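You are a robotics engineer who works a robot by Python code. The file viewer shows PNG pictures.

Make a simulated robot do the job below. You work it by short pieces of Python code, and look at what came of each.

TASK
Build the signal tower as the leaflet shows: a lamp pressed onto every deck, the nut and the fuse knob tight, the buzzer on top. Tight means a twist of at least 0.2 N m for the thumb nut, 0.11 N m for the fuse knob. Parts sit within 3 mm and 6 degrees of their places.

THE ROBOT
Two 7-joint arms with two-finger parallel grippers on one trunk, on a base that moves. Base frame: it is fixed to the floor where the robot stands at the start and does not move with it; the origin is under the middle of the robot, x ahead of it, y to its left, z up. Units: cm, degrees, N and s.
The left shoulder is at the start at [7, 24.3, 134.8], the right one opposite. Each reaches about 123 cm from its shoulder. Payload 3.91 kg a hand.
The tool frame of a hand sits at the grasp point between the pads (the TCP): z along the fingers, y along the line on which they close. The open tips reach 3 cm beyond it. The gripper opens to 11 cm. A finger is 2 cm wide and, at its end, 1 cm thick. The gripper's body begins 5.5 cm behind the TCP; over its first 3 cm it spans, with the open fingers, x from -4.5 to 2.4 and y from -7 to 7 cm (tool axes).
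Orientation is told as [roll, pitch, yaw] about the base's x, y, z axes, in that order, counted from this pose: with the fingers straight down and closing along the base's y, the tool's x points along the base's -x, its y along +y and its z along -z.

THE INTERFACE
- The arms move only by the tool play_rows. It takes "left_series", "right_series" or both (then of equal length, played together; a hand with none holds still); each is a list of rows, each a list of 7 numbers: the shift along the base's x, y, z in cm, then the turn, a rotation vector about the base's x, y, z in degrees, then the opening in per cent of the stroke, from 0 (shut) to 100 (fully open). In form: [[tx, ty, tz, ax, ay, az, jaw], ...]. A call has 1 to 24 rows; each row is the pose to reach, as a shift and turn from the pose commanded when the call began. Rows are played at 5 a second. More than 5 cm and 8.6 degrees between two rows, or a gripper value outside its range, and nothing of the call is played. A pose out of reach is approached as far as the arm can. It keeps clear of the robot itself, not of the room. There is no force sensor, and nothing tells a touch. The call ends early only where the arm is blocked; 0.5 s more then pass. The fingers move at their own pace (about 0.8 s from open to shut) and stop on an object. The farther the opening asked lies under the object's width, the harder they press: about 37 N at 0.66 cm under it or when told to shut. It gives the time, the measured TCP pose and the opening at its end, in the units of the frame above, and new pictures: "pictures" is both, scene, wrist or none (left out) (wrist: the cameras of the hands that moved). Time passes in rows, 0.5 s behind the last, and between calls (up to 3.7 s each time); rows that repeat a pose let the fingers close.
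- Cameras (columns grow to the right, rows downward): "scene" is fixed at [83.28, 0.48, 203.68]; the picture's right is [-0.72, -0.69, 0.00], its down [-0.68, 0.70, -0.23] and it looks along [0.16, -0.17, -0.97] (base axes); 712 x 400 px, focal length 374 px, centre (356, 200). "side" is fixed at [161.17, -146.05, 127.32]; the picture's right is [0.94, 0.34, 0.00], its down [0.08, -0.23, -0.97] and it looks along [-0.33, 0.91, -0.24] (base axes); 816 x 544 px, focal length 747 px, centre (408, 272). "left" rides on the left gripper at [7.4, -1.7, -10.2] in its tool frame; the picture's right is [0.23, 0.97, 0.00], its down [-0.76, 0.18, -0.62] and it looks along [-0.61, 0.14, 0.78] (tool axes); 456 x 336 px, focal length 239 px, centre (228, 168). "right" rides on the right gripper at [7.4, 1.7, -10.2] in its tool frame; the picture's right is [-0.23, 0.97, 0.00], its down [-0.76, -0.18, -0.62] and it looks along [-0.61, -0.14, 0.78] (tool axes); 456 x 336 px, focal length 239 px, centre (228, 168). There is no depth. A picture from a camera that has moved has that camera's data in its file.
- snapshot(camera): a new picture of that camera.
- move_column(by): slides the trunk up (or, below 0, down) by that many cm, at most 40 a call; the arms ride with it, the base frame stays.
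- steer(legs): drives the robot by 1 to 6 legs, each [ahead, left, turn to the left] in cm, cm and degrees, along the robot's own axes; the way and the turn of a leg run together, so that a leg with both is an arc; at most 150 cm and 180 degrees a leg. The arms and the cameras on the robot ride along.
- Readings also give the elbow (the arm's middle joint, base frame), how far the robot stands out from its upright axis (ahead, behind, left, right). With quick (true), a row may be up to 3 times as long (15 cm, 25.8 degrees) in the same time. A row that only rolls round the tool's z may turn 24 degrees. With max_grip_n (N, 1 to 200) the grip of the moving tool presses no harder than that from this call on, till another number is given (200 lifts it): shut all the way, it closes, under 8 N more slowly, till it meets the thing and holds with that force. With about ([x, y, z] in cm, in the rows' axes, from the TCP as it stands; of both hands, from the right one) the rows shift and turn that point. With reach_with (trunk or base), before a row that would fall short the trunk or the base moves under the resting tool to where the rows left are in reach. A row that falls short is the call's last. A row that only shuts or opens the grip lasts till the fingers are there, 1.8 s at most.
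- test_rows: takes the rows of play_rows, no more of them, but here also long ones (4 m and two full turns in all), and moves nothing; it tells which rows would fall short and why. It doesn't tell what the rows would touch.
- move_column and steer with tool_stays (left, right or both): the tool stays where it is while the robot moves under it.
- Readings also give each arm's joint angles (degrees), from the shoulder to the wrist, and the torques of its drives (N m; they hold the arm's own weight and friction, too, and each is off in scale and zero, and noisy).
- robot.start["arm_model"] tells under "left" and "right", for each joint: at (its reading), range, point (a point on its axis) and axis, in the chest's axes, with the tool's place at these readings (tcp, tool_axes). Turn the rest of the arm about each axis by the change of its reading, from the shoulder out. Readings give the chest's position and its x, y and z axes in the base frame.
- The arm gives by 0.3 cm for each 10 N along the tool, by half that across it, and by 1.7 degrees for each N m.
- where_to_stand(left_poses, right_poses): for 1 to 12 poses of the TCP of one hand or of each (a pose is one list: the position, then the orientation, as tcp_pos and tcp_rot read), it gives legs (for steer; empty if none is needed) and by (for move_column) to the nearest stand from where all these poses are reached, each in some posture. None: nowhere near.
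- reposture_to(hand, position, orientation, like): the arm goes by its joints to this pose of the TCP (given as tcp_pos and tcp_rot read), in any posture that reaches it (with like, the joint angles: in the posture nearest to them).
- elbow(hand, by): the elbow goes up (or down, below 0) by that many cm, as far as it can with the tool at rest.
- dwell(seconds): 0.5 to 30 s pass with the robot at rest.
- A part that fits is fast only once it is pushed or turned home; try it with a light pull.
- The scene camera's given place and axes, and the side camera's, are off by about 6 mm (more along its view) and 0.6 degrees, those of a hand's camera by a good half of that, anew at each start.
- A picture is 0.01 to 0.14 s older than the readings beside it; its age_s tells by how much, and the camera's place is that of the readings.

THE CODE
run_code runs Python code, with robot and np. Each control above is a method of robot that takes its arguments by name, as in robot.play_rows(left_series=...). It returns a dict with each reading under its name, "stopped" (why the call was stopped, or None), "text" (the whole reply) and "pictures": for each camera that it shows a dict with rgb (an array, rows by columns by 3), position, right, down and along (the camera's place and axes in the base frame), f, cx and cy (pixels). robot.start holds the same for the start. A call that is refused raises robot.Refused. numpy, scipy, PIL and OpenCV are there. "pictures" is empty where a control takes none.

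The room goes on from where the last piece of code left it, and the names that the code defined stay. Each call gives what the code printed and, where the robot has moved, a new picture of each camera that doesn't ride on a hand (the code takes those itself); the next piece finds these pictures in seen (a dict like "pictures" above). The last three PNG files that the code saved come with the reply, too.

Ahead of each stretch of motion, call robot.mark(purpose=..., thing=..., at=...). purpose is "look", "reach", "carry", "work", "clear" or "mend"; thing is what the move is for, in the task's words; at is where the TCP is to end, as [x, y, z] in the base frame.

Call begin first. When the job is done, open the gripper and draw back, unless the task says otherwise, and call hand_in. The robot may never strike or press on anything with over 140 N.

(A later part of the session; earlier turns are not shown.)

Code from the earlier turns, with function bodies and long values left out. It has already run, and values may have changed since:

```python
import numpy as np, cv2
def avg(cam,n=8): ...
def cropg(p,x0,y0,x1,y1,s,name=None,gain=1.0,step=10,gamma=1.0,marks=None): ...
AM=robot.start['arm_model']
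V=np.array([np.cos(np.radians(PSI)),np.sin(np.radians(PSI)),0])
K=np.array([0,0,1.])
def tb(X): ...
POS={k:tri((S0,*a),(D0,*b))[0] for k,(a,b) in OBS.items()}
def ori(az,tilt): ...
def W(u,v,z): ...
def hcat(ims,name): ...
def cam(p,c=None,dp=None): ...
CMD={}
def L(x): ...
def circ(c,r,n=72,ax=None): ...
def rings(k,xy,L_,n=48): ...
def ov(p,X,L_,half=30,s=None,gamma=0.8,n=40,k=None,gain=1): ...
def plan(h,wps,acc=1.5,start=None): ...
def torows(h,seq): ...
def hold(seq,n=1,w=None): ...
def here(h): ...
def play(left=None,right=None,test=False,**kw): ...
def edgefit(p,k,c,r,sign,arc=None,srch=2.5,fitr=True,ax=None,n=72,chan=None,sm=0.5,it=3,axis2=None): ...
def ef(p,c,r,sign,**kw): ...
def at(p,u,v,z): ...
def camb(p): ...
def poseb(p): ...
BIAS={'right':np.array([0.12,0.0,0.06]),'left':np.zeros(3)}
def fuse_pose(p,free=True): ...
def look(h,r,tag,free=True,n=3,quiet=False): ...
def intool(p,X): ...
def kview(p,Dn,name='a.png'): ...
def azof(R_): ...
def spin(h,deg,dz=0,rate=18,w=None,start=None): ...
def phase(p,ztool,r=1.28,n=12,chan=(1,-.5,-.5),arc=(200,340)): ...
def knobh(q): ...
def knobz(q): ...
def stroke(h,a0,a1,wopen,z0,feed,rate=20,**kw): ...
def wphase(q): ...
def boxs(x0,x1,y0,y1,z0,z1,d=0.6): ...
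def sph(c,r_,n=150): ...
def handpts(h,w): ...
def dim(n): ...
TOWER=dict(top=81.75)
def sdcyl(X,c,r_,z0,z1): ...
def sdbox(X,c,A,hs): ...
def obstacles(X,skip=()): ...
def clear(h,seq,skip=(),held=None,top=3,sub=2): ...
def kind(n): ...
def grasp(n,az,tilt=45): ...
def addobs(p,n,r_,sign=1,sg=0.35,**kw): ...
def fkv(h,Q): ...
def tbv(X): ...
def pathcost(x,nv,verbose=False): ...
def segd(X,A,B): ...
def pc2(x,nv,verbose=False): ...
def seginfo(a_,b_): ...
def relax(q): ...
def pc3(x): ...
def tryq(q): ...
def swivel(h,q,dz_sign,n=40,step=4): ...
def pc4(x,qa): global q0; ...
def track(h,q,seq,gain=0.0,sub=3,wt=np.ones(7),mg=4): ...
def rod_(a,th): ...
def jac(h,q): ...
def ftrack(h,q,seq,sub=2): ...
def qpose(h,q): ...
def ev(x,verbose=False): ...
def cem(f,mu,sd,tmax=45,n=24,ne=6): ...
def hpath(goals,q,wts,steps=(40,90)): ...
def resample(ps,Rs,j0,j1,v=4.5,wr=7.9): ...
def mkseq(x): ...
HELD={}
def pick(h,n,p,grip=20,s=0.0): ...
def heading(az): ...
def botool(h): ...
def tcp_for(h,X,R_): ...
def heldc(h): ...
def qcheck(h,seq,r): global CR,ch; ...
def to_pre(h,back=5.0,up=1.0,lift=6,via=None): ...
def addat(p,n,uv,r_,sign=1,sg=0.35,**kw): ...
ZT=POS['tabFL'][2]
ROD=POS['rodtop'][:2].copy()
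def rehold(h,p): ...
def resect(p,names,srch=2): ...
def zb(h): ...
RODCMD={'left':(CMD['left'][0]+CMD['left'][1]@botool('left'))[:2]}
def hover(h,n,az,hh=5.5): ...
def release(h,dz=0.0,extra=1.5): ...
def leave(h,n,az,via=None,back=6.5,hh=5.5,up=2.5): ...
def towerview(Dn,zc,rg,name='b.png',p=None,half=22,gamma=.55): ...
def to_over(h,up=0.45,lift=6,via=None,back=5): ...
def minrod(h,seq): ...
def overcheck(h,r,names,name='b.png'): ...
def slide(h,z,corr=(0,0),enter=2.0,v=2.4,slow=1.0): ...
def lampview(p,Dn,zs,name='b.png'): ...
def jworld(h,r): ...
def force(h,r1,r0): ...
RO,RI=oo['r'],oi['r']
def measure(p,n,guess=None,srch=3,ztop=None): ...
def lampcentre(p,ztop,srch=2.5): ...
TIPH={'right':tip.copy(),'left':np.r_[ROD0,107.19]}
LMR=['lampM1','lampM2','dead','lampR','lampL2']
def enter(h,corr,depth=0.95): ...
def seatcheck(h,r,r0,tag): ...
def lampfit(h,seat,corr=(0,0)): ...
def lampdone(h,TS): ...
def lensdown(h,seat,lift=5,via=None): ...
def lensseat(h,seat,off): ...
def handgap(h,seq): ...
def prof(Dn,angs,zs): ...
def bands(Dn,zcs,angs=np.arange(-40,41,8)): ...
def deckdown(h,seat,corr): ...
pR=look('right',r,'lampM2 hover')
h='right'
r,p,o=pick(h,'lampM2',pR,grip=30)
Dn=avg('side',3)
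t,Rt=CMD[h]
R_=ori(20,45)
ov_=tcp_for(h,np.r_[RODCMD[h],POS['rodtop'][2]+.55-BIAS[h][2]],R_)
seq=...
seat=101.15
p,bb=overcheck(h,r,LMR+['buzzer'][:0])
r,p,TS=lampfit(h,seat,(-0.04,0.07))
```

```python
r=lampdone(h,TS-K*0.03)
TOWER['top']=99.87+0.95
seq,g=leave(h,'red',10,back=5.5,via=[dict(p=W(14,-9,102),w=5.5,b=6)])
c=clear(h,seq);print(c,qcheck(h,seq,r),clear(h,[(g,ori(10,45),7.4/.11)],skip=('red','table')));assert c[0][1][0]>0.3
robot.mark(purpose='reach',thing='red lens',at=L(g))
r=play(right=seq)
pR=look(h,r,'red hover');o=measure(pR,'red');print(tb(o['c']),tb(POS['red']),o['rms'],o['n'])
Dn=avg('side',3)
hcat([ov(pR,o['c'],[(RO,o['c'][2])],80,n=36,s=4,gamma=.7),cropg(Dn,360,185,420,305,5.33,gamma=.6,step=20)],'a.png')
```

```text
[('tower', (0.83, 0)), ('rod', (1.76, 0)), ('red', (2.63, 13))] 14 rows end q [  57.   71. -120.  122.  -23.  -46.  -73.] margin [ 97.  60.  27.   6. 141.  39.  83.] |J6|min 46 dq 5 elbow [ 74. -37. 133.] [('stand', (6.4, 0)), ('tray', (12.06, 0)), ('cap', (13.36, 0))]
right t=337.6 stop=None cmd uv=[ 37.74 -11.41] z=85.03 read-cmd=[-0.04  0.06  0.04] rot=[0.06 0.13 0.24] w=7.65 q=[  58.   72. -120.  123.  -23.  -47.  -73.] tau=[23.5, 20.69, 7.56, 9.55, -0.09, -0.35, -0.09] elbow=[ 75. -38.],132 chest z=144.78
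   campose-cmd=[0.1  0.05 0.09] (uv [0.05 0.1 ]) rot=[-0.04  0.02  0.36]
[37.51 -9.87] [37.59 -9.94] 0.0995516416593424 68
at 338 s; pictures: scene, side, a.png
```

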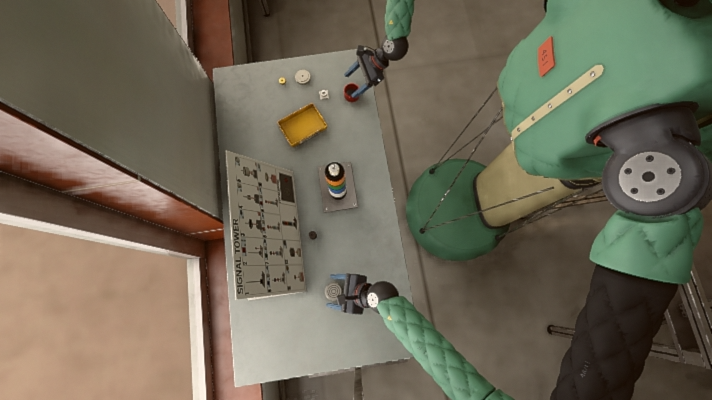

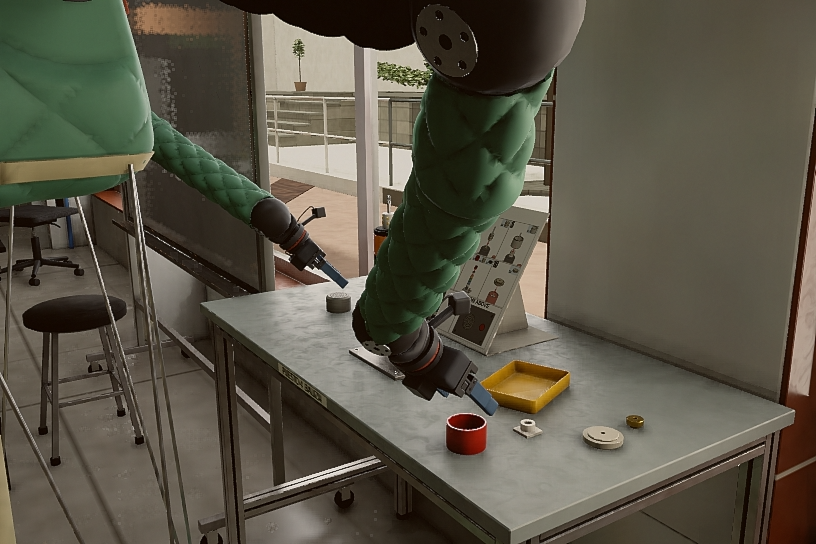

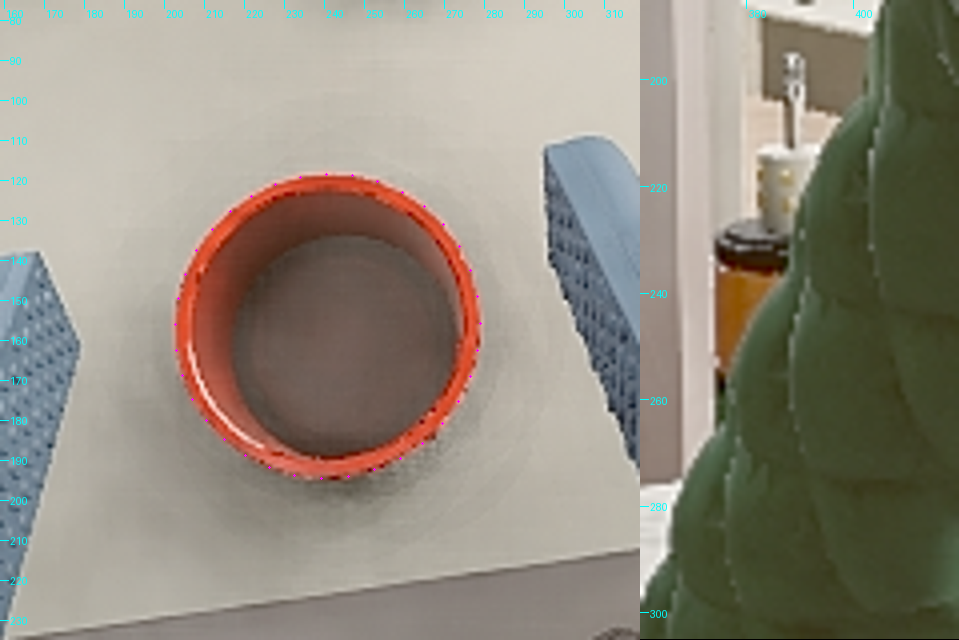

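```python
r,p,o=pick(h,'red',pR,grip=20)
assert o['rms']<0.4 and 5.3<r['right_width']<6
seatL=100.88
r,p,off=lensdown(h,seatL)
print(off)
```

```text
seen red [37.51 -9.87] map [37.59 -9.94] r 2.90 rms 0.10
[('stand', (6.38, 4)), ('tray', (12.01, 4)), ('cap', (13.41, 4))]
right t=340.3 stop=None cmd uv=[ 37.71 -11.34] z=79.53 read-cmd=[-0.05  0.1   0.06] rot=[0.01 0.23 0.11] w=5.65 q=[  54.   67. -120.  117.  -28.  -47.  -68.] tau=[23.71, 21.75, 8.22, 10.85, 0.03, -0.21, -0.07] elbow=[ 73. -35.],129 chest z=144.78
   campose-cmd=[-0.03 -0.02  0.08] (uv [-0.01 -0.04]) rot=[0.02 0.15 0.13]
in tool [ 1.12 -0.    0.92] rel corner (fwd,left,up) [ 0.03 -0.    2.97] uv [228.25 141.78] rms 0.14
[('table', (3.88, 0)), ('tower', (5.66, 8)), ('stand', (5.9, 0))] rod 1.86 18 rows end q [  79.   37. -106.  133.   22.  -75.  -90.] margin [ 91.  60.  27.   4. 138.  37.  82.] |J6|min 46 dq 4 elbow [ 54. -10. 135.]
right t=345.1 stop=None cmd uv=[ 0.54 -1.41] z=111.76 read-cmd=[ 0.05 -0.08 -0.01] rot=[-0.21 -0.01  0.03] w=5.65 q=[  79.   37. -105.  134.   22.  -77.  -90.] tau=[41.27, 4.33, 13.11, 8.31, -0.27, 0.06, -0.13] elbow=[54. -9.],135 chest z=144.61
   campose-cmd=[ 0.13 -0.01  0.22] (uv [0.11 0.07]) rot=[-0.15 -0.09  0.09]
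held uv now [228.48 141.67] at grip [228.25 141.78] rms 0.23 w 5.65
right t=346.8 stop=None cmd uv=[ 0.54 -1.41] z=105.07 read-cmd=[-0.06 -0.04 -0.03] rot=[-0.21 -0.01  0.03] w=5.65 q=[  74.   36. -108.  131.   15.  -75.  -89.] tau=[41.34, 4.2, 12.17, 9.14, -0.51, 0.19, -0.11] elbow=[ 54. -10.],131 chest z=144.62
   campose-cmd=[0.14 0.08 0.01] (uv [0.07 0.15]) rot=[-0.11 -0.1   0.11]
held uv now [228.34 141.5 ] at grip [228.25 141.78] rms 0.21 w 5.65
lens bottom [0.12 0.02] 101.45 lamp centre [0.12 0.06] r 1.30 rms 0.48
[0.   0.03]
at 347 s; pictures: scene, side, a.png
```

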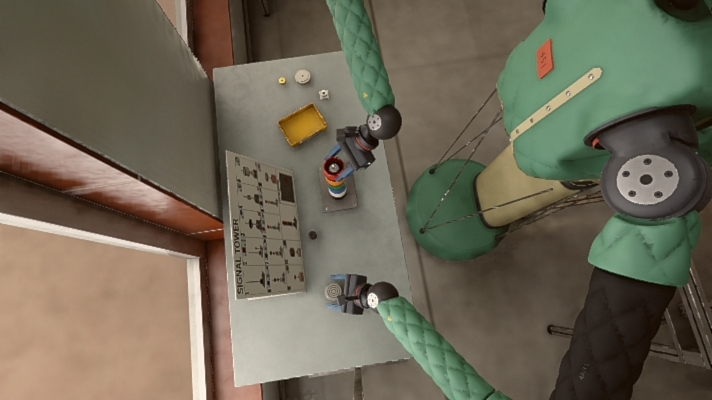

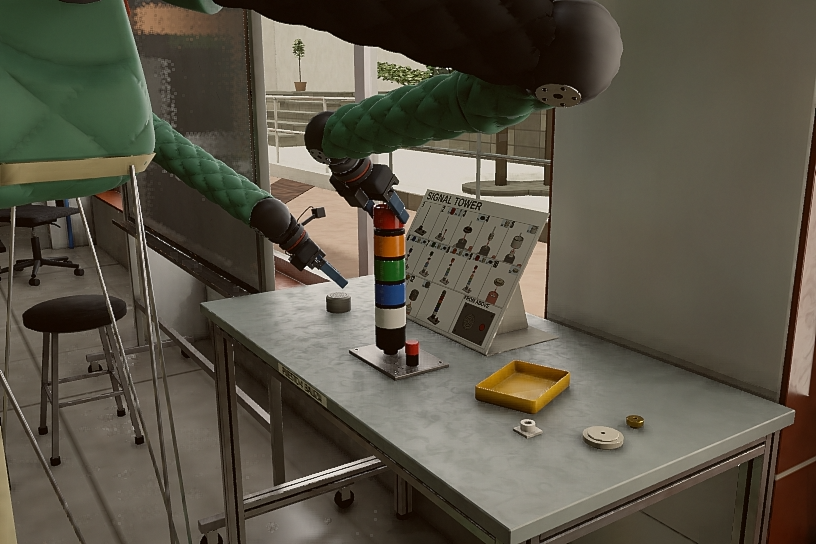

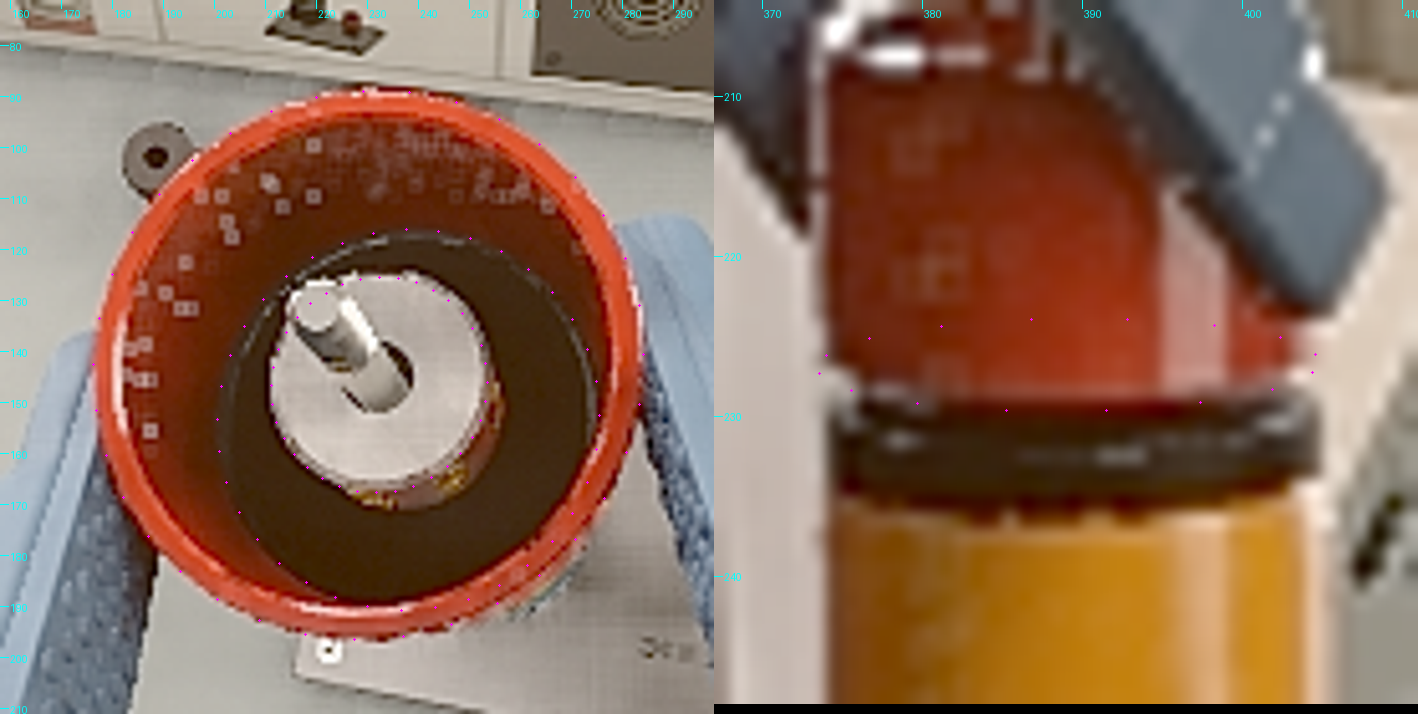

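```python
r,ok=lensseat(h,seatL,np.array([0.01,0.02]))
if ok:
    Dn=avg('side',6);bands(Dn,(86.6,91.2,95.8,100.4))
    for az in (-10,0,10,20):
        seq,g=leave(h,'cap',az,via=[dict(p=W(15,-7,104),b=6)])
        print(az,clear(h,seq),qcheck(h,seq,r),clear(h,[(g,ori(az,45),7.4/.11)],skip=('cap','table')))
```

```text
right t=347.9 stop=None cmd uv=[ 0.55 -1.39] z=104.17 read-cmd=[-0.03  0.    0.28] rot=[ 0.29 -0.09 -0.2 ] w=5.65 q=[  73.   36. -109.  130.   14.  -74.  -88.] tau=[35.5, 4.69, 9.48, 8.21, 0.79, 0.26, -0.16] elbow=[ 54. -10.],130 chest z=144.65
   campose-cmd=[ 0.07 -0.15  0.21] (uv [ 0.15 -0.07]) rot=[-0.02 -0.07  0.03]
part bottom 100.78 shift px [-0.06 -0.01] force [-0.2   1.63  7.75]
seated
band 86.30..87.06  thick 0.76  levels 137 15 86
band 90.86..91.66  thick 0.80  levels 87 15 66
band 95.52..96.22  thick 0.70  levels 68 17 139
band 100.06..100.82  thick 0.76  levels 138 25 99
-10 [('tower', (0.91, 0)), ('rod', (3.39, 0)), ('cap', (4.43, 16))] 17 rows end q [  63.   65. -114.  105.   -2.  -45.  -71.] margin [ 97.  60.  32.   5. 150.  38.  81.] |J6|min 45 dq 6 elbow [ 72. -31. 132.] [('stand', (3.31, 0)), ('nut', (5.02, 0)), ('tray', (6.25, 0))]
0 [('tower', (0.91, 0)), ('rod', (3.39, 0)), ('cap', (4.43, 16))] 17 rows end q [  64.   67. -114.  104.   -6.  -36.  -75.] margin [ 97.  60.  31.   5. 150.  38.  81.] |J6|min 36 dq 6 elbow [ 73. -33. 133.] [('stand', (3.42, 0)), ('nut', (5.71, 0)), ('tray', (6.64, 0))]
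10 [('tower', (0.91, 0)), ('rod', (3.39, 0)), ('cap', (4.43, 16))] 17 rows end q [  63.   68. -114.  102.  -10.  -26.  -80.] margin [ 97.  60.  30.   5. 150.  38.  80.] |J6|min 26 dq 6 elbow [ 73. -34. 133.] [('stand', (3.25, 0)), ('nut', (5.84, 0)), ('tray', (6.94, 0))]
20 [('tower', (0.91, 0)), ('rod', (3.39, 0)), ('cap', (4.43, 16))] 17 rows end q [  62.   69. -112.  100.  -11.  -16.  -86.] margin [ 97.  60.  29.   5. 150.  38.  78.] |J6|min 16 dq 6 elbow [ 74. -35. 134.] [('stand', (3.26, 0)), ('nut', (5.15, 0)), ('tray', (7.21, 0))]
at 349 s; pictures: scene, side
```

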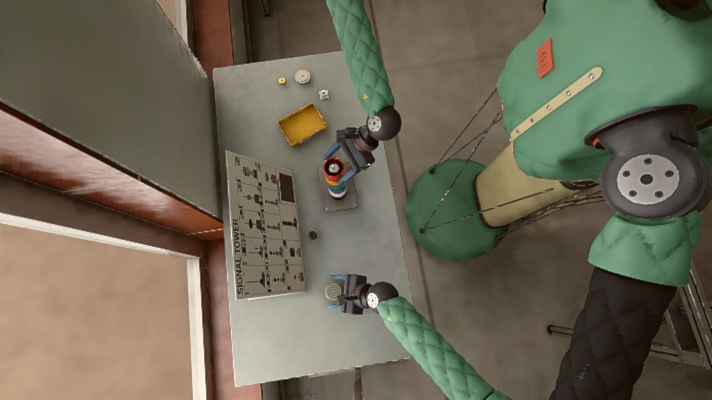

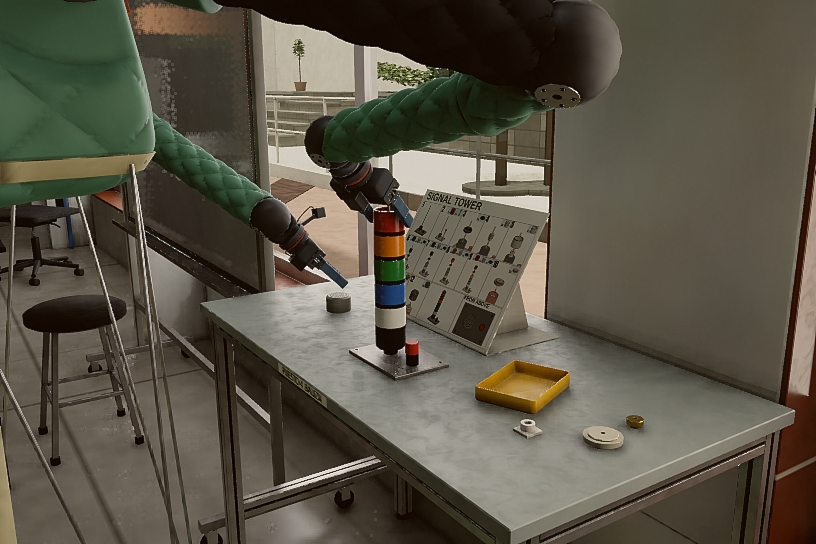

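```python
TOWER['top']=104.66
seq,g=leave(h,'cap',5,via=[dict(p=W(15,-7,104),b=6)])
robot.mark(purpose='reach',thing='cap',at=L(g))
r=play(right=seq)
pR=look(h,r,'cap hover');o=measure(pR,'cap');print(tb(o['c']),tb(POS['cap']),o['r'],o['rms'],o['n'])
on=edgefit(pR,cam(pR),POS['nut'],.28,1);print(tb(on['c']),on['r'],on['rms'])
Dn=avg('side',6)
hcat([ov(pR,o['c'],[(.35,o['c'][2]),(2.9,ZT+1.05)],60,n=36,s=5.3,gamma=1.2),ov(pR,on['c'],[(.28,on['c'][2]),(1.25,ZT+1.35)],30,n=24,s=10.6,gamma=.9)],'a.png')
hcat([cropg(Dn,575,405,655,455,12,gamma=.8,step=10),cropg(Dn,360,185,420,305,5,gamma=.6,step=20)],'b.png')
```

```text
right t=353.2 stop=None cmd uv=[47.5   6.06] z=84.50 read-cmd=[-0.07  0.05 -0.  ] rot=[0.08 0.12 0.14] w=7.75 q=[  64.   68. -114.  105.   -8.  -32.  -78.] tau=[30.54, 17.47, 11.17, 6.14, -0.18, -0.27, -0.24] elbow=[ 74. -33.],133 chest z=144.72
   campose-cmd=[-0.06  0.03  0.13] (uv [-0.07 -0.02]) rot=[0.04 0.08 0.15]
[47.47  7.51] [47.48  7.55] 0.3403068683454354 0.0946235977841075 72
[46.7  15.25] 0.3167769987953864 0.15413643224279755
at 353 s; pictures: scene, side, a.png, b.png
```

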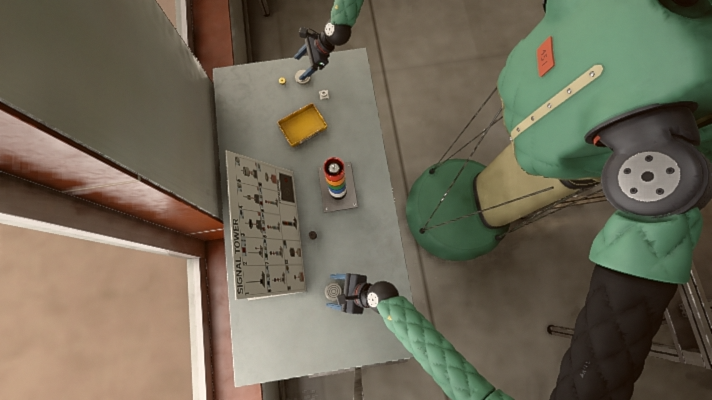

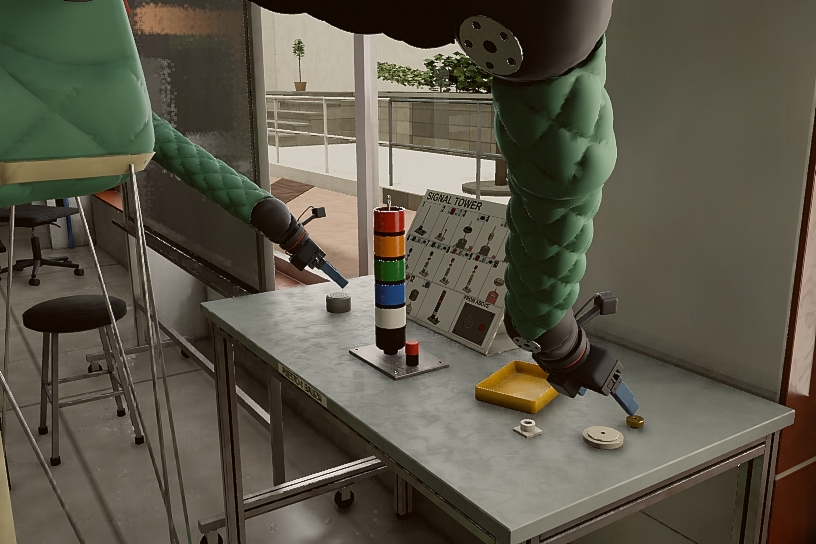

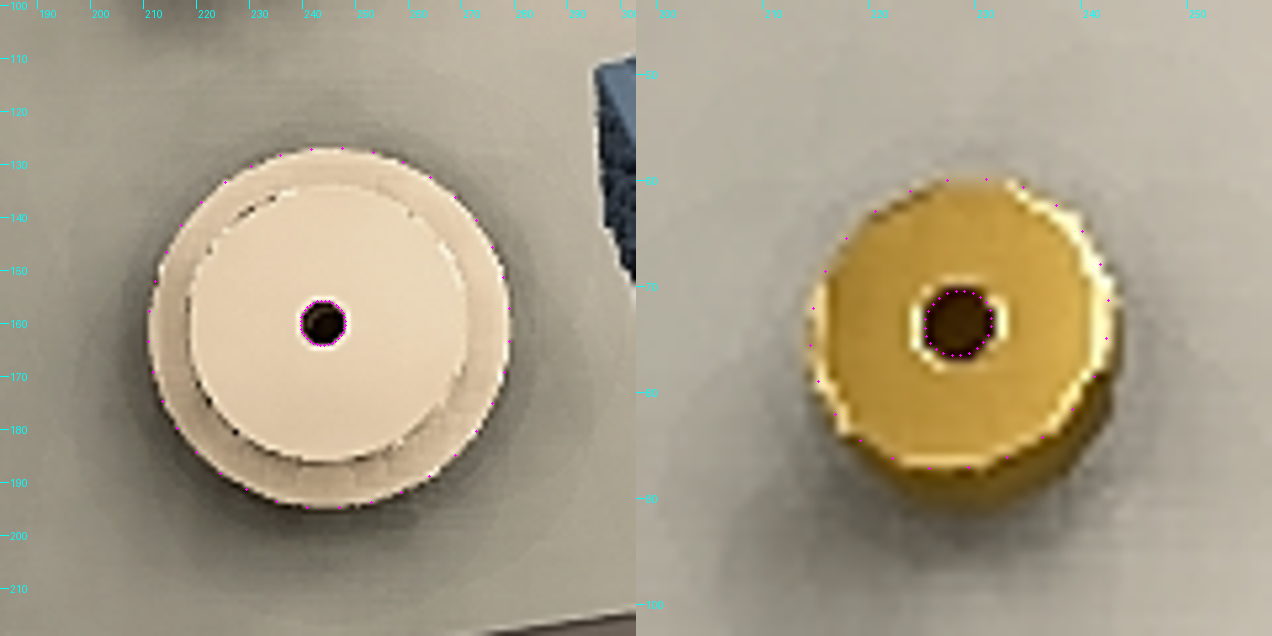

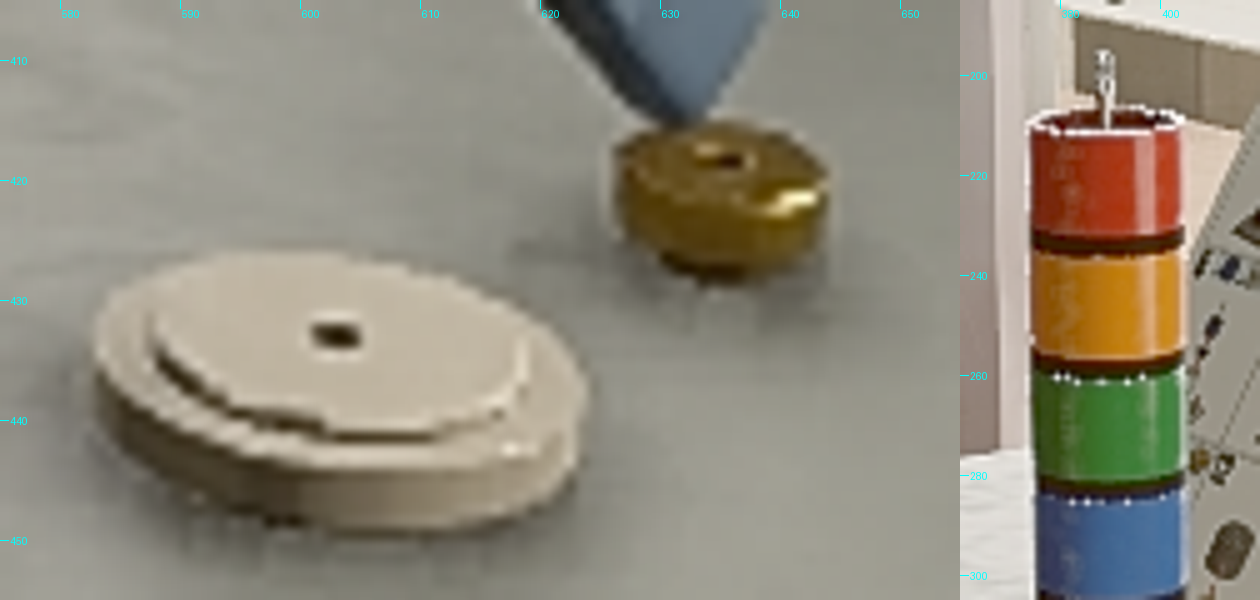

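```python
r,p,o=pick(h,'cap',pR,grip=20)
assert o['rms']<0.4 and 5.3<r['right_width']<5.95
seq=to_over(h,up=0.5,lift=5,via=[dict(p=W(18,-2,105),R=ori(15,45),b=10)])
c=clear(h,seq,held=heldc(h),skip=('rod','table'));print(c,'rod',minrod(h,seq),qcheck(h,seq,r))
assert c[0][1][0]>2.2
seat=104.40
robot.mark(purpose='carry',thing='cap',at=L(tcp_for(h,np.r_[ROD,seat],ori(20,45))))
r=play(right=seq)
p,bb=overcheck(h,r,LMR)
print(tb(TIPH[h])-tb(bb))
```

```text
seen cap [47.47  7.51] map [47.48  7.55] r 0.34 rms 0.09
[('stand', (3.23, 4)), ('nut', (6.13, 4)), ('tray', (6.78, 4))]
right t=356.1 stop=None cmd uv=[47.58  6.07] z=79.00 read-cmd=[-0.   -0.06  0.17] rot=[-0.05  0.29  0.11] w=5.67 q=[  58.   65. -111.   99.  -14.  -31.  -73.] tau=[30.03, 21.92, 10.82, 4.46, 0.19, -0.25, 0.14] elbow=[ 72. -32.],130 chest z=144.72
   campose-cmd=[0.04 0.03 0.05] (uv [0.02 0.04]) rot=[-0.1   0.21  0.12]
in tool [-0.2   0.    2.28] rel corner (fwd,left,up) [ 0.06 -0.01  1.07] uv [233.37 147.55] rms 0.11
[('tower', (2.65, 13)), ('nut', (3.62, 1)), ('stand', (3.95, 0))] rod 1.31 19 rows end q [  79.   37. -107.  132.   21.  -75.  -90.] margin [ 91.  60.  31.   6. 142.  37.  81.] |J6|min 30 dq 5 elbow [ 54.  -9. 135.]
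right t=361.1 stop=None cmd uv=[ 0.55 -1.44] z=110.75 read-cmd=[-0.11 -0.07  0.13] rot=[-0.04 -0.14  0.06] w=5.67 q=[  79.   36. -107.  134.   20.  -77.  -89.] tau=[40.86, 5.13, 14.67, 7.51, -0.4, -0.13, -0.27] elbow=[54. -9.],135 chest z=144.75
   campose-cmd=[-0.11 -0.01  0.15] (uv [-0.08 -0.08]) rot=[-0.13 -0.07  0.19]
held uv now [233.37 147.46] at grip [233.37 147.55] rms 0.12 w 5.67
resect 1 [-0.03 -0.02 -0.01 -0.    0.    0.  ] [-0.   0.1]
bottom by pose [ 0.07 -0.06] by landmarks [ 0.06 -0.1 ] 107.71 side px [388.41 189.35] rod [388.96 195.48]
[-0.    0.12]
at 361 s; pictures: scene, side, b.png
```

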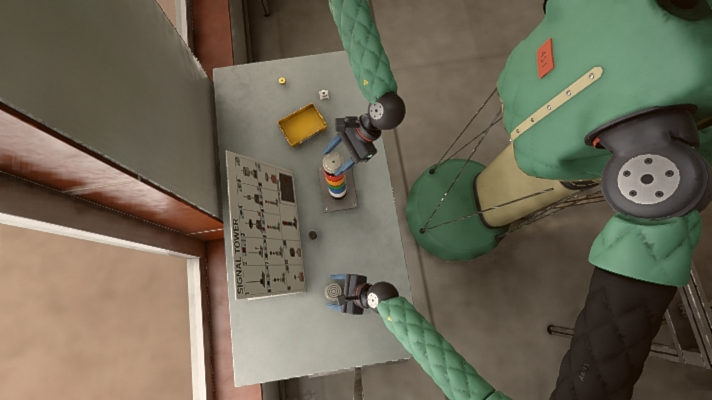

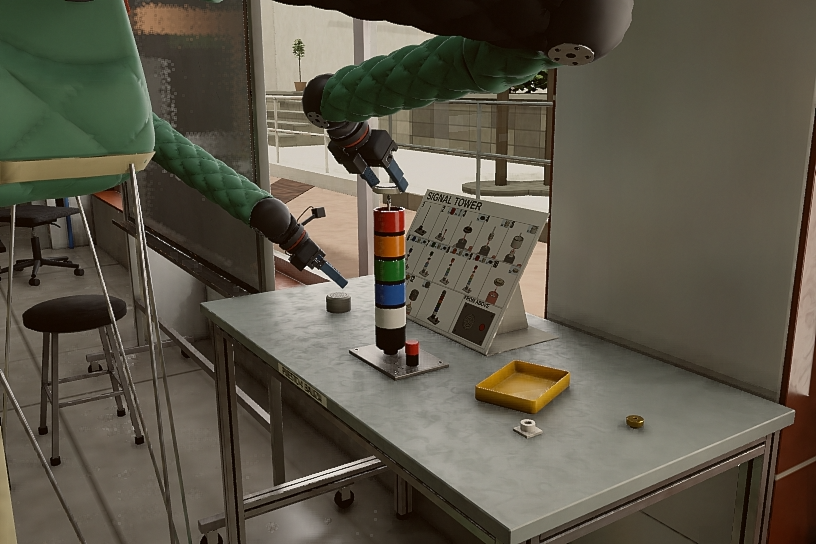

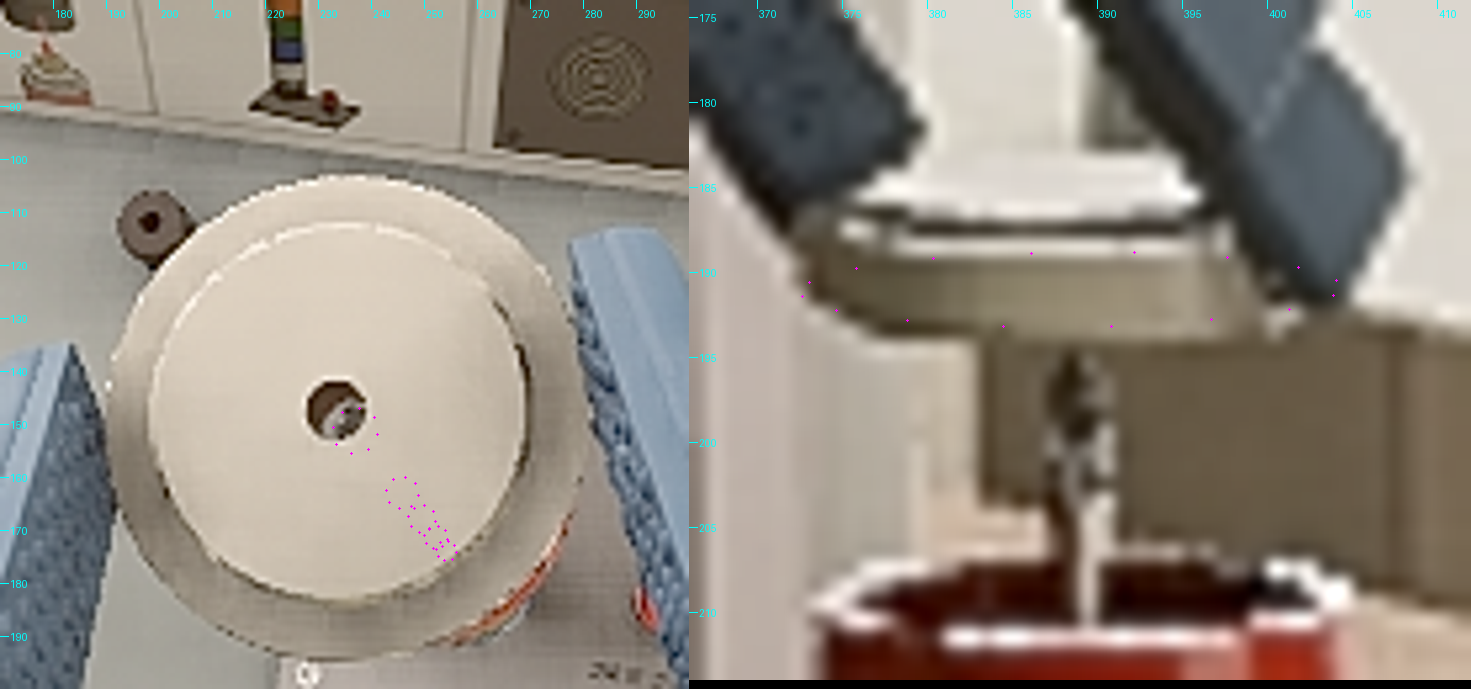

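```python
r,z=deckdown(h,seat,(0.01,0.11))
```

```text
right t=362.2 stop=None cmd uv=[ 0.56 -1.33] z=109.80 read-cmd=[-0.03  0.02  0.05] rot=[-0.12 -0.04  0.13] w=5.67 q=[  78.   36. -108.  133.   20.  -76.  -89.] tau=[41.8, 5.88, 13.7, 6.56, -0.2, 0.04, -0.07] elbow=[54. -9.],134 chest z=144.75
   campose-cmd=[ 0.19 -0.09  0.09] (uv [0.21 0.04]) rot=[-0.13 -0.16  0.21]
held uv now [233.35 147.45] at grip [233.37 147.55] rms 0.23 w 5.67
held back by 0.02 force [ 0.07 -1.21  1.34] ok
right t=363.2 stop=None cmd uv=[ 0.56 -1.33] z=107.97 read-cmd=[-0.02 -0.07  0.12] rot=[-0.12 -0.04  0.13] w=5.67 q=[  77.   36. -108.  132.   18.  -75.  -88.] tau=[41.72, 5.58, 12.68, 6.37, -0.58, -0.35, -0.04] elbow=[54. -9.],133 chest z=144.78
   campose-cmd=[ 0.19 -0.02  0.12] (uv [0.16 0.1 ]) rot=[-0.15  0.08  0.24]
part bottom 104.96 shift px [-0.58 -0.36] force [0. 0. 0.]
right t=364.0 stop=None cmd uv=[ 0.56 -1.33] z=107.20 read-cmd=[-0.12 -0.07  0.27] rot=[ 0.1  -0.03  0.3 ] w=5.64 q=[  76.   36. -109.  132.   17.  -75.  -88.] tau=[36.63, 5.05, 10.67, 5.37, 0.68, -0.44, 0.01] elbow=[54. -9.],133 chest z=144.8
   campose-cmd=[ 0.11 -0.07  0.42] (uv [0.13 0.01]) rot=[ 0.02 -0.19  0.23]
part bottom 104.43 shift px [-0.32 -0.25] force [0.2  1.03 7.17]
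at 364 s; pictures: scene, side, a.png
```

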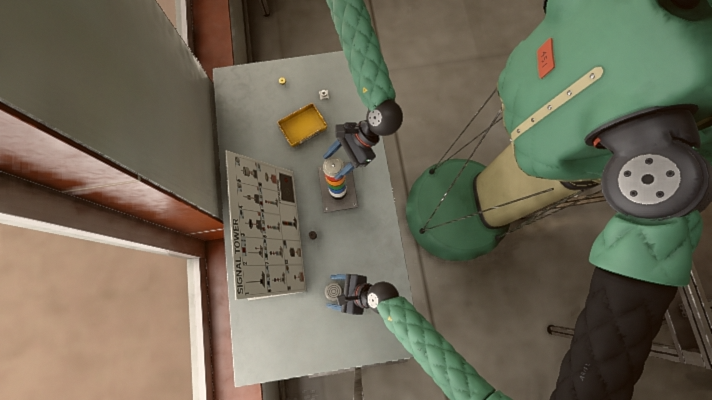

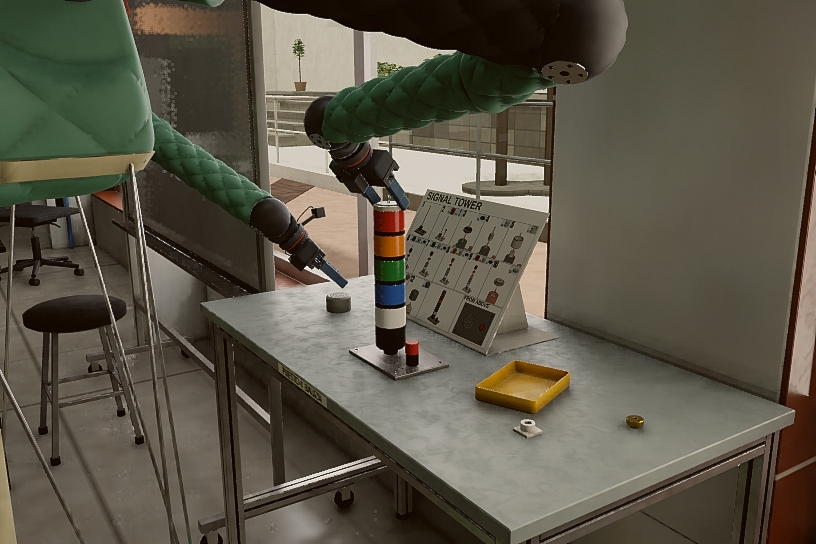

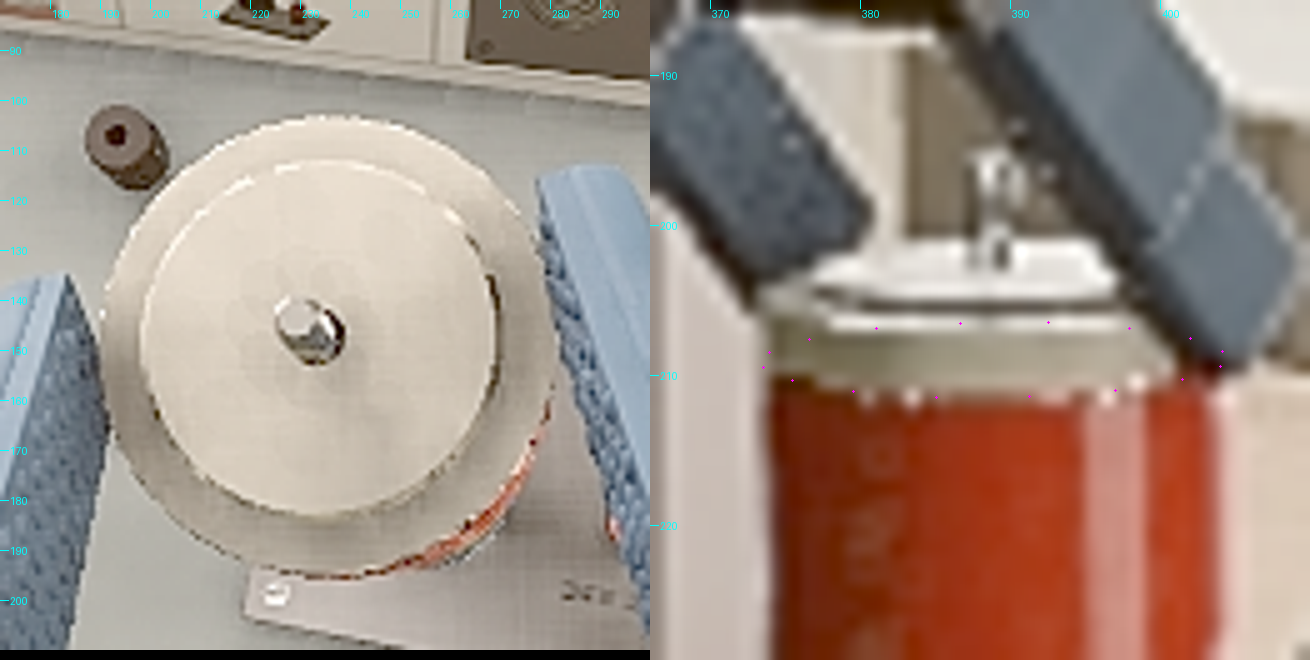

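```python
print(AM['right']['range'])
t,Rt=CMD[h];st=(t+K*.3,Rt,7.4/.11)
NB=POS['nut'][:2]
for azn in (-20,0,20,40):
    hp=np.r_[NB,ZT+3.35+5]
    s1=plan(h,[dict(p=t-heading(20)*6.5+K*2.8,b=3,v=3),dict(p=W(18,-4,104),R=ori(15,36),b=8),dict(p=hp+K*4,R=ori(azn,0),w=4.4,b=4),dict(p=hp,v=3),dict(p=hp-K*5,v=2)],start=st)
    s2=plan(h,[dict(p=hp+K*3,b=5),dict(p=W(12,3,112.5),R=ori(40,0),b=8),dict(p=W(0,0,112),R=ori(45,0),b=1),dict(p=W(0,0,109.3))],start=s1[-1])
    s3=spin(h,-290,start=s2[-1])
    print(azn,qcheck(h,s1,r));print('  ',qcheck(h,s1+s2,r));print('  ',qcheck(h,s1+s2+s3,r))
```

```text
[[-66.0, 170.0], [-23.0, 147.0], [-147.0, 147.0], [2.0, 144.0], [-164.0, 164.0], [-115.0, 115.0], [-172.0, 172.0]]
-20 20 rows end q [  71.   49. -116.   76.   87.  -48. -129.] margin [89. 60. 30.  5. 77. 38. 43.] |J6|min 48 dq 8 elbow [ 63. -18. 132.]
   38 rows end q [  92.   29. -112.  116.   82.  -70. -136.] margin [75. 52. 30.  5. 77. 38. 30.] |J6|min 48 dq 8 elbow [ 47.  -5. 145.]
   56 rows end q [ 76.  32. -94. 116.  75. -85. 151.] margin [75. 52. 30.  5. 77. 30. 21.] |J6|min 48 dq 17 elbow [ 49.  -7. 133.]
0 20 rows end q [  74.   48. -120.   76.   89.  -46. -149.] margin [86. 60. 26.  5. 75. 38. 23.] |J6|min 46 dq 9 elbow [ 62. -17. 133.]
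   38 rows end q [  94.   28. -114.  116.   83.  -68. -136.] margin [73. 51. 26.  5. 75. 38. 23.] |J6|min 46 dq 9 elbow [ 46.  -4. 147.]
   56 rows end q [ 81.  31. -99. 116.  77. -81. 152.] margin [73. 51. 26.  5. 75. 34. 20.] |J6|min 46 dq 17 elbow [ 49.  -6. 137.]
20 20 rows end q [  76.   47. -125.   76.   91.  -44. -169.] margin [83. 60. 21.  5. 73. 38.  3.] |J6|min 44 dq 10 elbow [ 62. -16. 134.]
   38 rows end q [  97.   26. -117.  116.   85.  -65. -136.] margin [70. 49. 21.  5. 73. 38.  3.] |J6|min 44 dq 10 elbow [ 45.  -4. 150.]
   56 rows end q [  86.   30. -105.  116.   79.  -76.  153.] margin [70. 49. 21.  5. 73. 38.  3.] |J6|min 44 dq 17 elbow [ 48.  -6. 141.]
40 20 rows end q [  78.   46. -129.   76.   94.  -42. -189.] margin [ 80.  60.  17.   5.  70.  38. -17.] |J6|min 42 dq 12 elbow [ 61. -15. 135.]
   38 rows end q [ 100.   25. -121.  116.   87.  -62. -135.] margin [ 67.  48.  16.   5.  70.  38. -17.] |J6|min 42 dq 12 elbow [ 44.  -4. 152.]
   56 rows end q [  92.   28. -112.  116.   82.  -70.  154.] margin [ 67.  48.  16.   5.  70.  38. -17.] |J6|min 42 dq 17 elbow [ 47.  -5. 146.]
at 364 s; pictures: none, as the robot has not moved
```

```python
h='right';t,Rt=CMD[h];HELD.pop(h);TOWER['top']=105.8
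robot.mark(purpose='clear',thing='cap',at=L(t-heading(20)*5+K*2.8))
r=play(right=[(t+K*0.25,Rt,0.),(t+K*0.3,Rt,7.5/.11)])
t,Rt=CMD[h]
POS['nut']=np.r_[(POS['nut'][:2]+on['c'][:2])/2,POS['nut'][2]]
gN=np.r_[POS['nut'][:2],ZT+3.35]-BIAS[h];hp=gN+K*4
seq=plan(h,[dict(p=t-heading(20)*4.5+K*3.2,b=2.5,v=3),dict(p=W(16,-3,108),R=ori(15,37),w=6,b=8),dict(p=hp+K*5,R=ori(-10,0),w=4.4,b=4),dict(p=hp,v=3)])
c=clear(h,seq,top=4);print(c,qcheck(h,seq,r));assert c[0][1][0]>0.7
for s in seq[:7]: print(tb(s[0]),round(s[0][2],1),clear(h,[s],top=2))
robot.mark(purpose='reach',thing='thumb nut',at=L(gN))
r=play(right=seq)
pR=look(h,r,'nut hover')
on=edgefit(pR,cam(pR),POS['nut'],.31,1);print(tb(on['c']),tb(POS['nut']),on['r'],on['rms'])
Dn=avg('side',6)
hcat([ov(pR,on['c'],[(.31,on['c'][2]),(1.25,ZT+1.25),(1.25,ZT+.5)],35,n=24,s=9,gamma=.9),cropg(pR,0,0,456,336,1.87,gamma=.9,step=50)],'a.png')
hcat([cropg(Dn,364,185,414,245,10,gamma=.7,step=10)],'b.png')
```

```text
[('tower', (0.88, 0)), ('nut', (3.05, 17)), ('rod', (3.36, 0)), ('table', (4.3, 17))] 18 rows end q [  75.   51. -117.   80.   86.  -51. -137.] margin [88. 60. 30.  6. 78. 39. 35.] |J6|min 51 dq 7 elbow [ 64. -19. 134.]
[ 0.83 -2.07] 108.1 [('tower', (0.9, 0)), ('rod', (3.36, 0))]
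[ 1.48 -3.85] 109.4 [('tower', (1.93, 0)), ('rod', (3.64, 0))]
[ 3.65 -5.2 ] 110.3 [('tower', (2.87, 0)), ('rod', (3.87, 0))]
[ 7.54 -4.56] 109.6 [('tower', (2.58, 0)), ('rod', (3.89, 0))]
[11.73 -3.7 ] 108.7 [('tower', (4.67, 0)), ('rod', (6.98, 0))]
[15.72 -2.48] 107.4 [('tower', (8.43, 0)), ('rod', (10.91, 0))]
[19.41 -0.88] 105.7 [('tower', (12.12, 0)), ('rod', (14.6, 0))]
right t=369.6 stop=None cmd uv=[46.58 15.22] z=83.25 read-cmd=[-0.11  0.05  0.02] rot=[0.01 0.14 0.1 ] w=4.44 q=[  76.   53. -117.   83.   84.  -51. -135.] tau=[44.82, 11.01, 11.36, 0.56, 0.28, 0.13, -0.05] elbow=[ 66. -20.],134 chest z=144.63
   campose-cmd=[-0.03 -0.02  0.13] (uv [-0.02 -0.03]) rot=[0.07 0.29 0.31]
[46.67 15.25] [46.68 15.3 ] 0.34550941904641663 0.21028286825485826
at 370 s; pictures: scene, side, a.png, b.png
```

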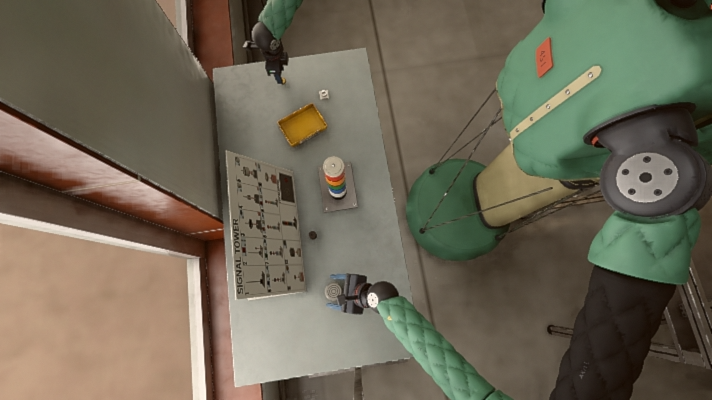

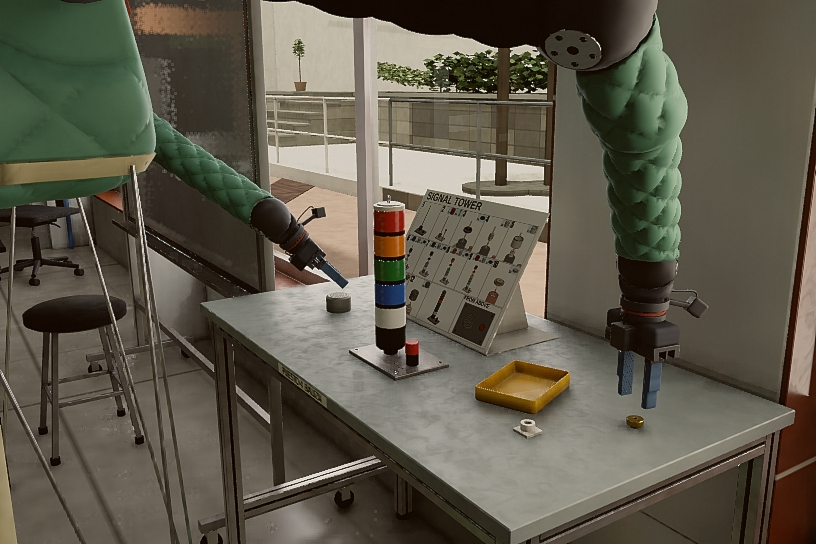

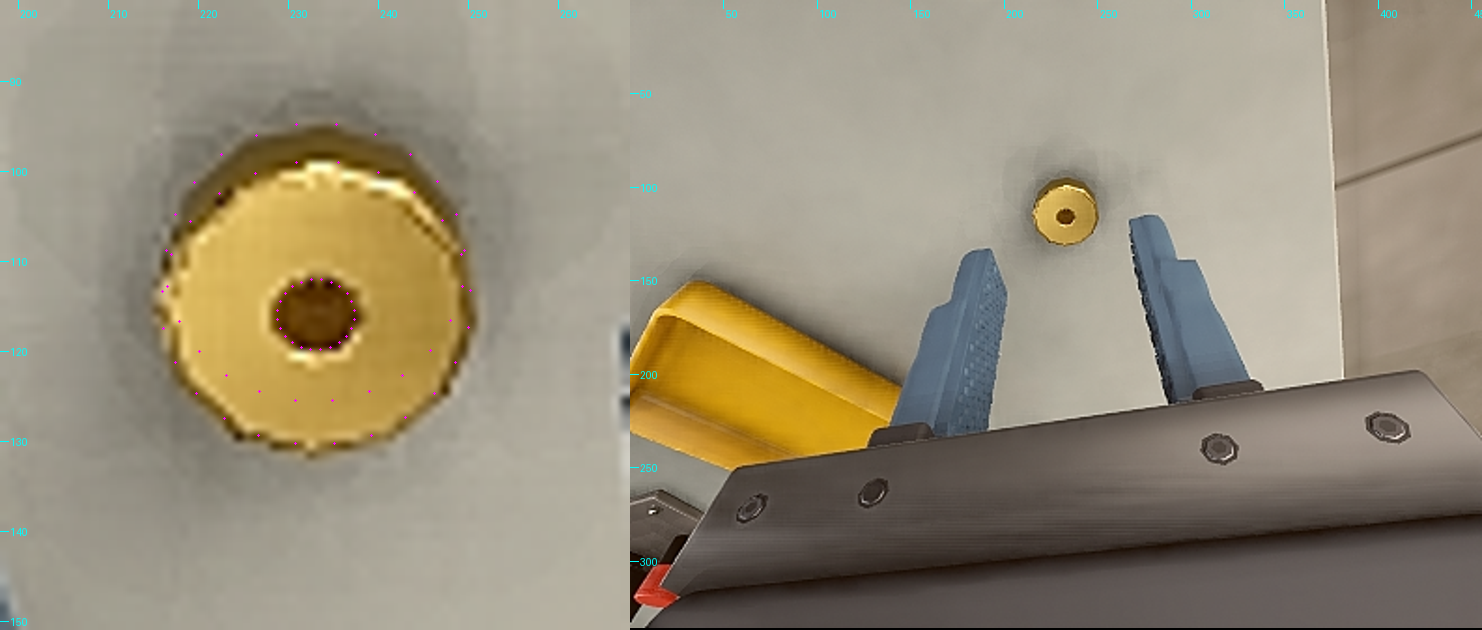

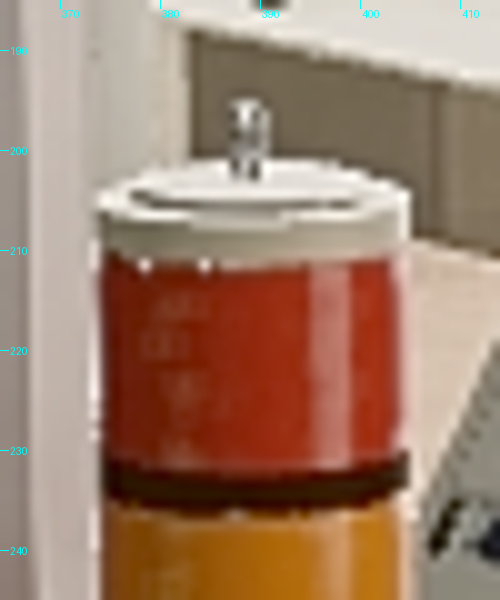

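```python
t,Rt=pR['pose'];R_=CMD[h][1]
g=np.r_[on['c'][:2]-(t-CMD[h][0])[:2],ZT+3.35-BIAS[h][2]]
print(tb(g),g[2],tb(CMD[h][0]))
seq=plan(h,[dict(p=g+K*1.8,w=4.0,v=2.0),dict(p=g,v=.9)])
r=play(right=hold(hold(seq,1),1,w=0),max_grip_n=15)
p=look(h,r,'nut grip');t,Rt=p['pose']
on=edgefit(p,cam(p),np.r_[on['c'][:2],ZT+1.35],.34,1);top=Rt.T@(on['c']-t);print('nut top in tool',top,on['r'],on['rms'],on['uv'])
Dn=avg('side',6)
hcat([ov(p,on['c'],[(.34,on['c'][2]),(1.25,ZT+1.25),(1.25,ZT+.5)],40,n=24,s=8,gamma=.9),cropg(Dn,610,390,660,435,14,gamma=.7,step=10)],'a.png')
```

```text
[46.65 15.23] 79.25280684332895 [46.58 15.22]
right t=371.9 stop=None cmd uv=[46.65 15.23] z=79.25 read-cmd=[-0.05  0.11  0.13] rot=[-0.35  0.09  0.1 ] w=2.5 q=[  72.   50. -116.   79.   84.  -49. -136.] tau=[42.85, 11.74, 11.09, 0.63, 0.46, -0.01, -0.1] elbow=[ 64. -19.],132 chest z=144.63
   campose-cmd=[-0.07  0.08  0.12] (uv [-0.1   0.02]) rot=[-0.3   0.05  0.14]
nut top in tool [-0.05  0.    2.04] 0.34374690849859724 0.4079306654060719 (np.float64(232.85), np.float64(147.81))
at 372 s; pictures: scene, side, a.png
```

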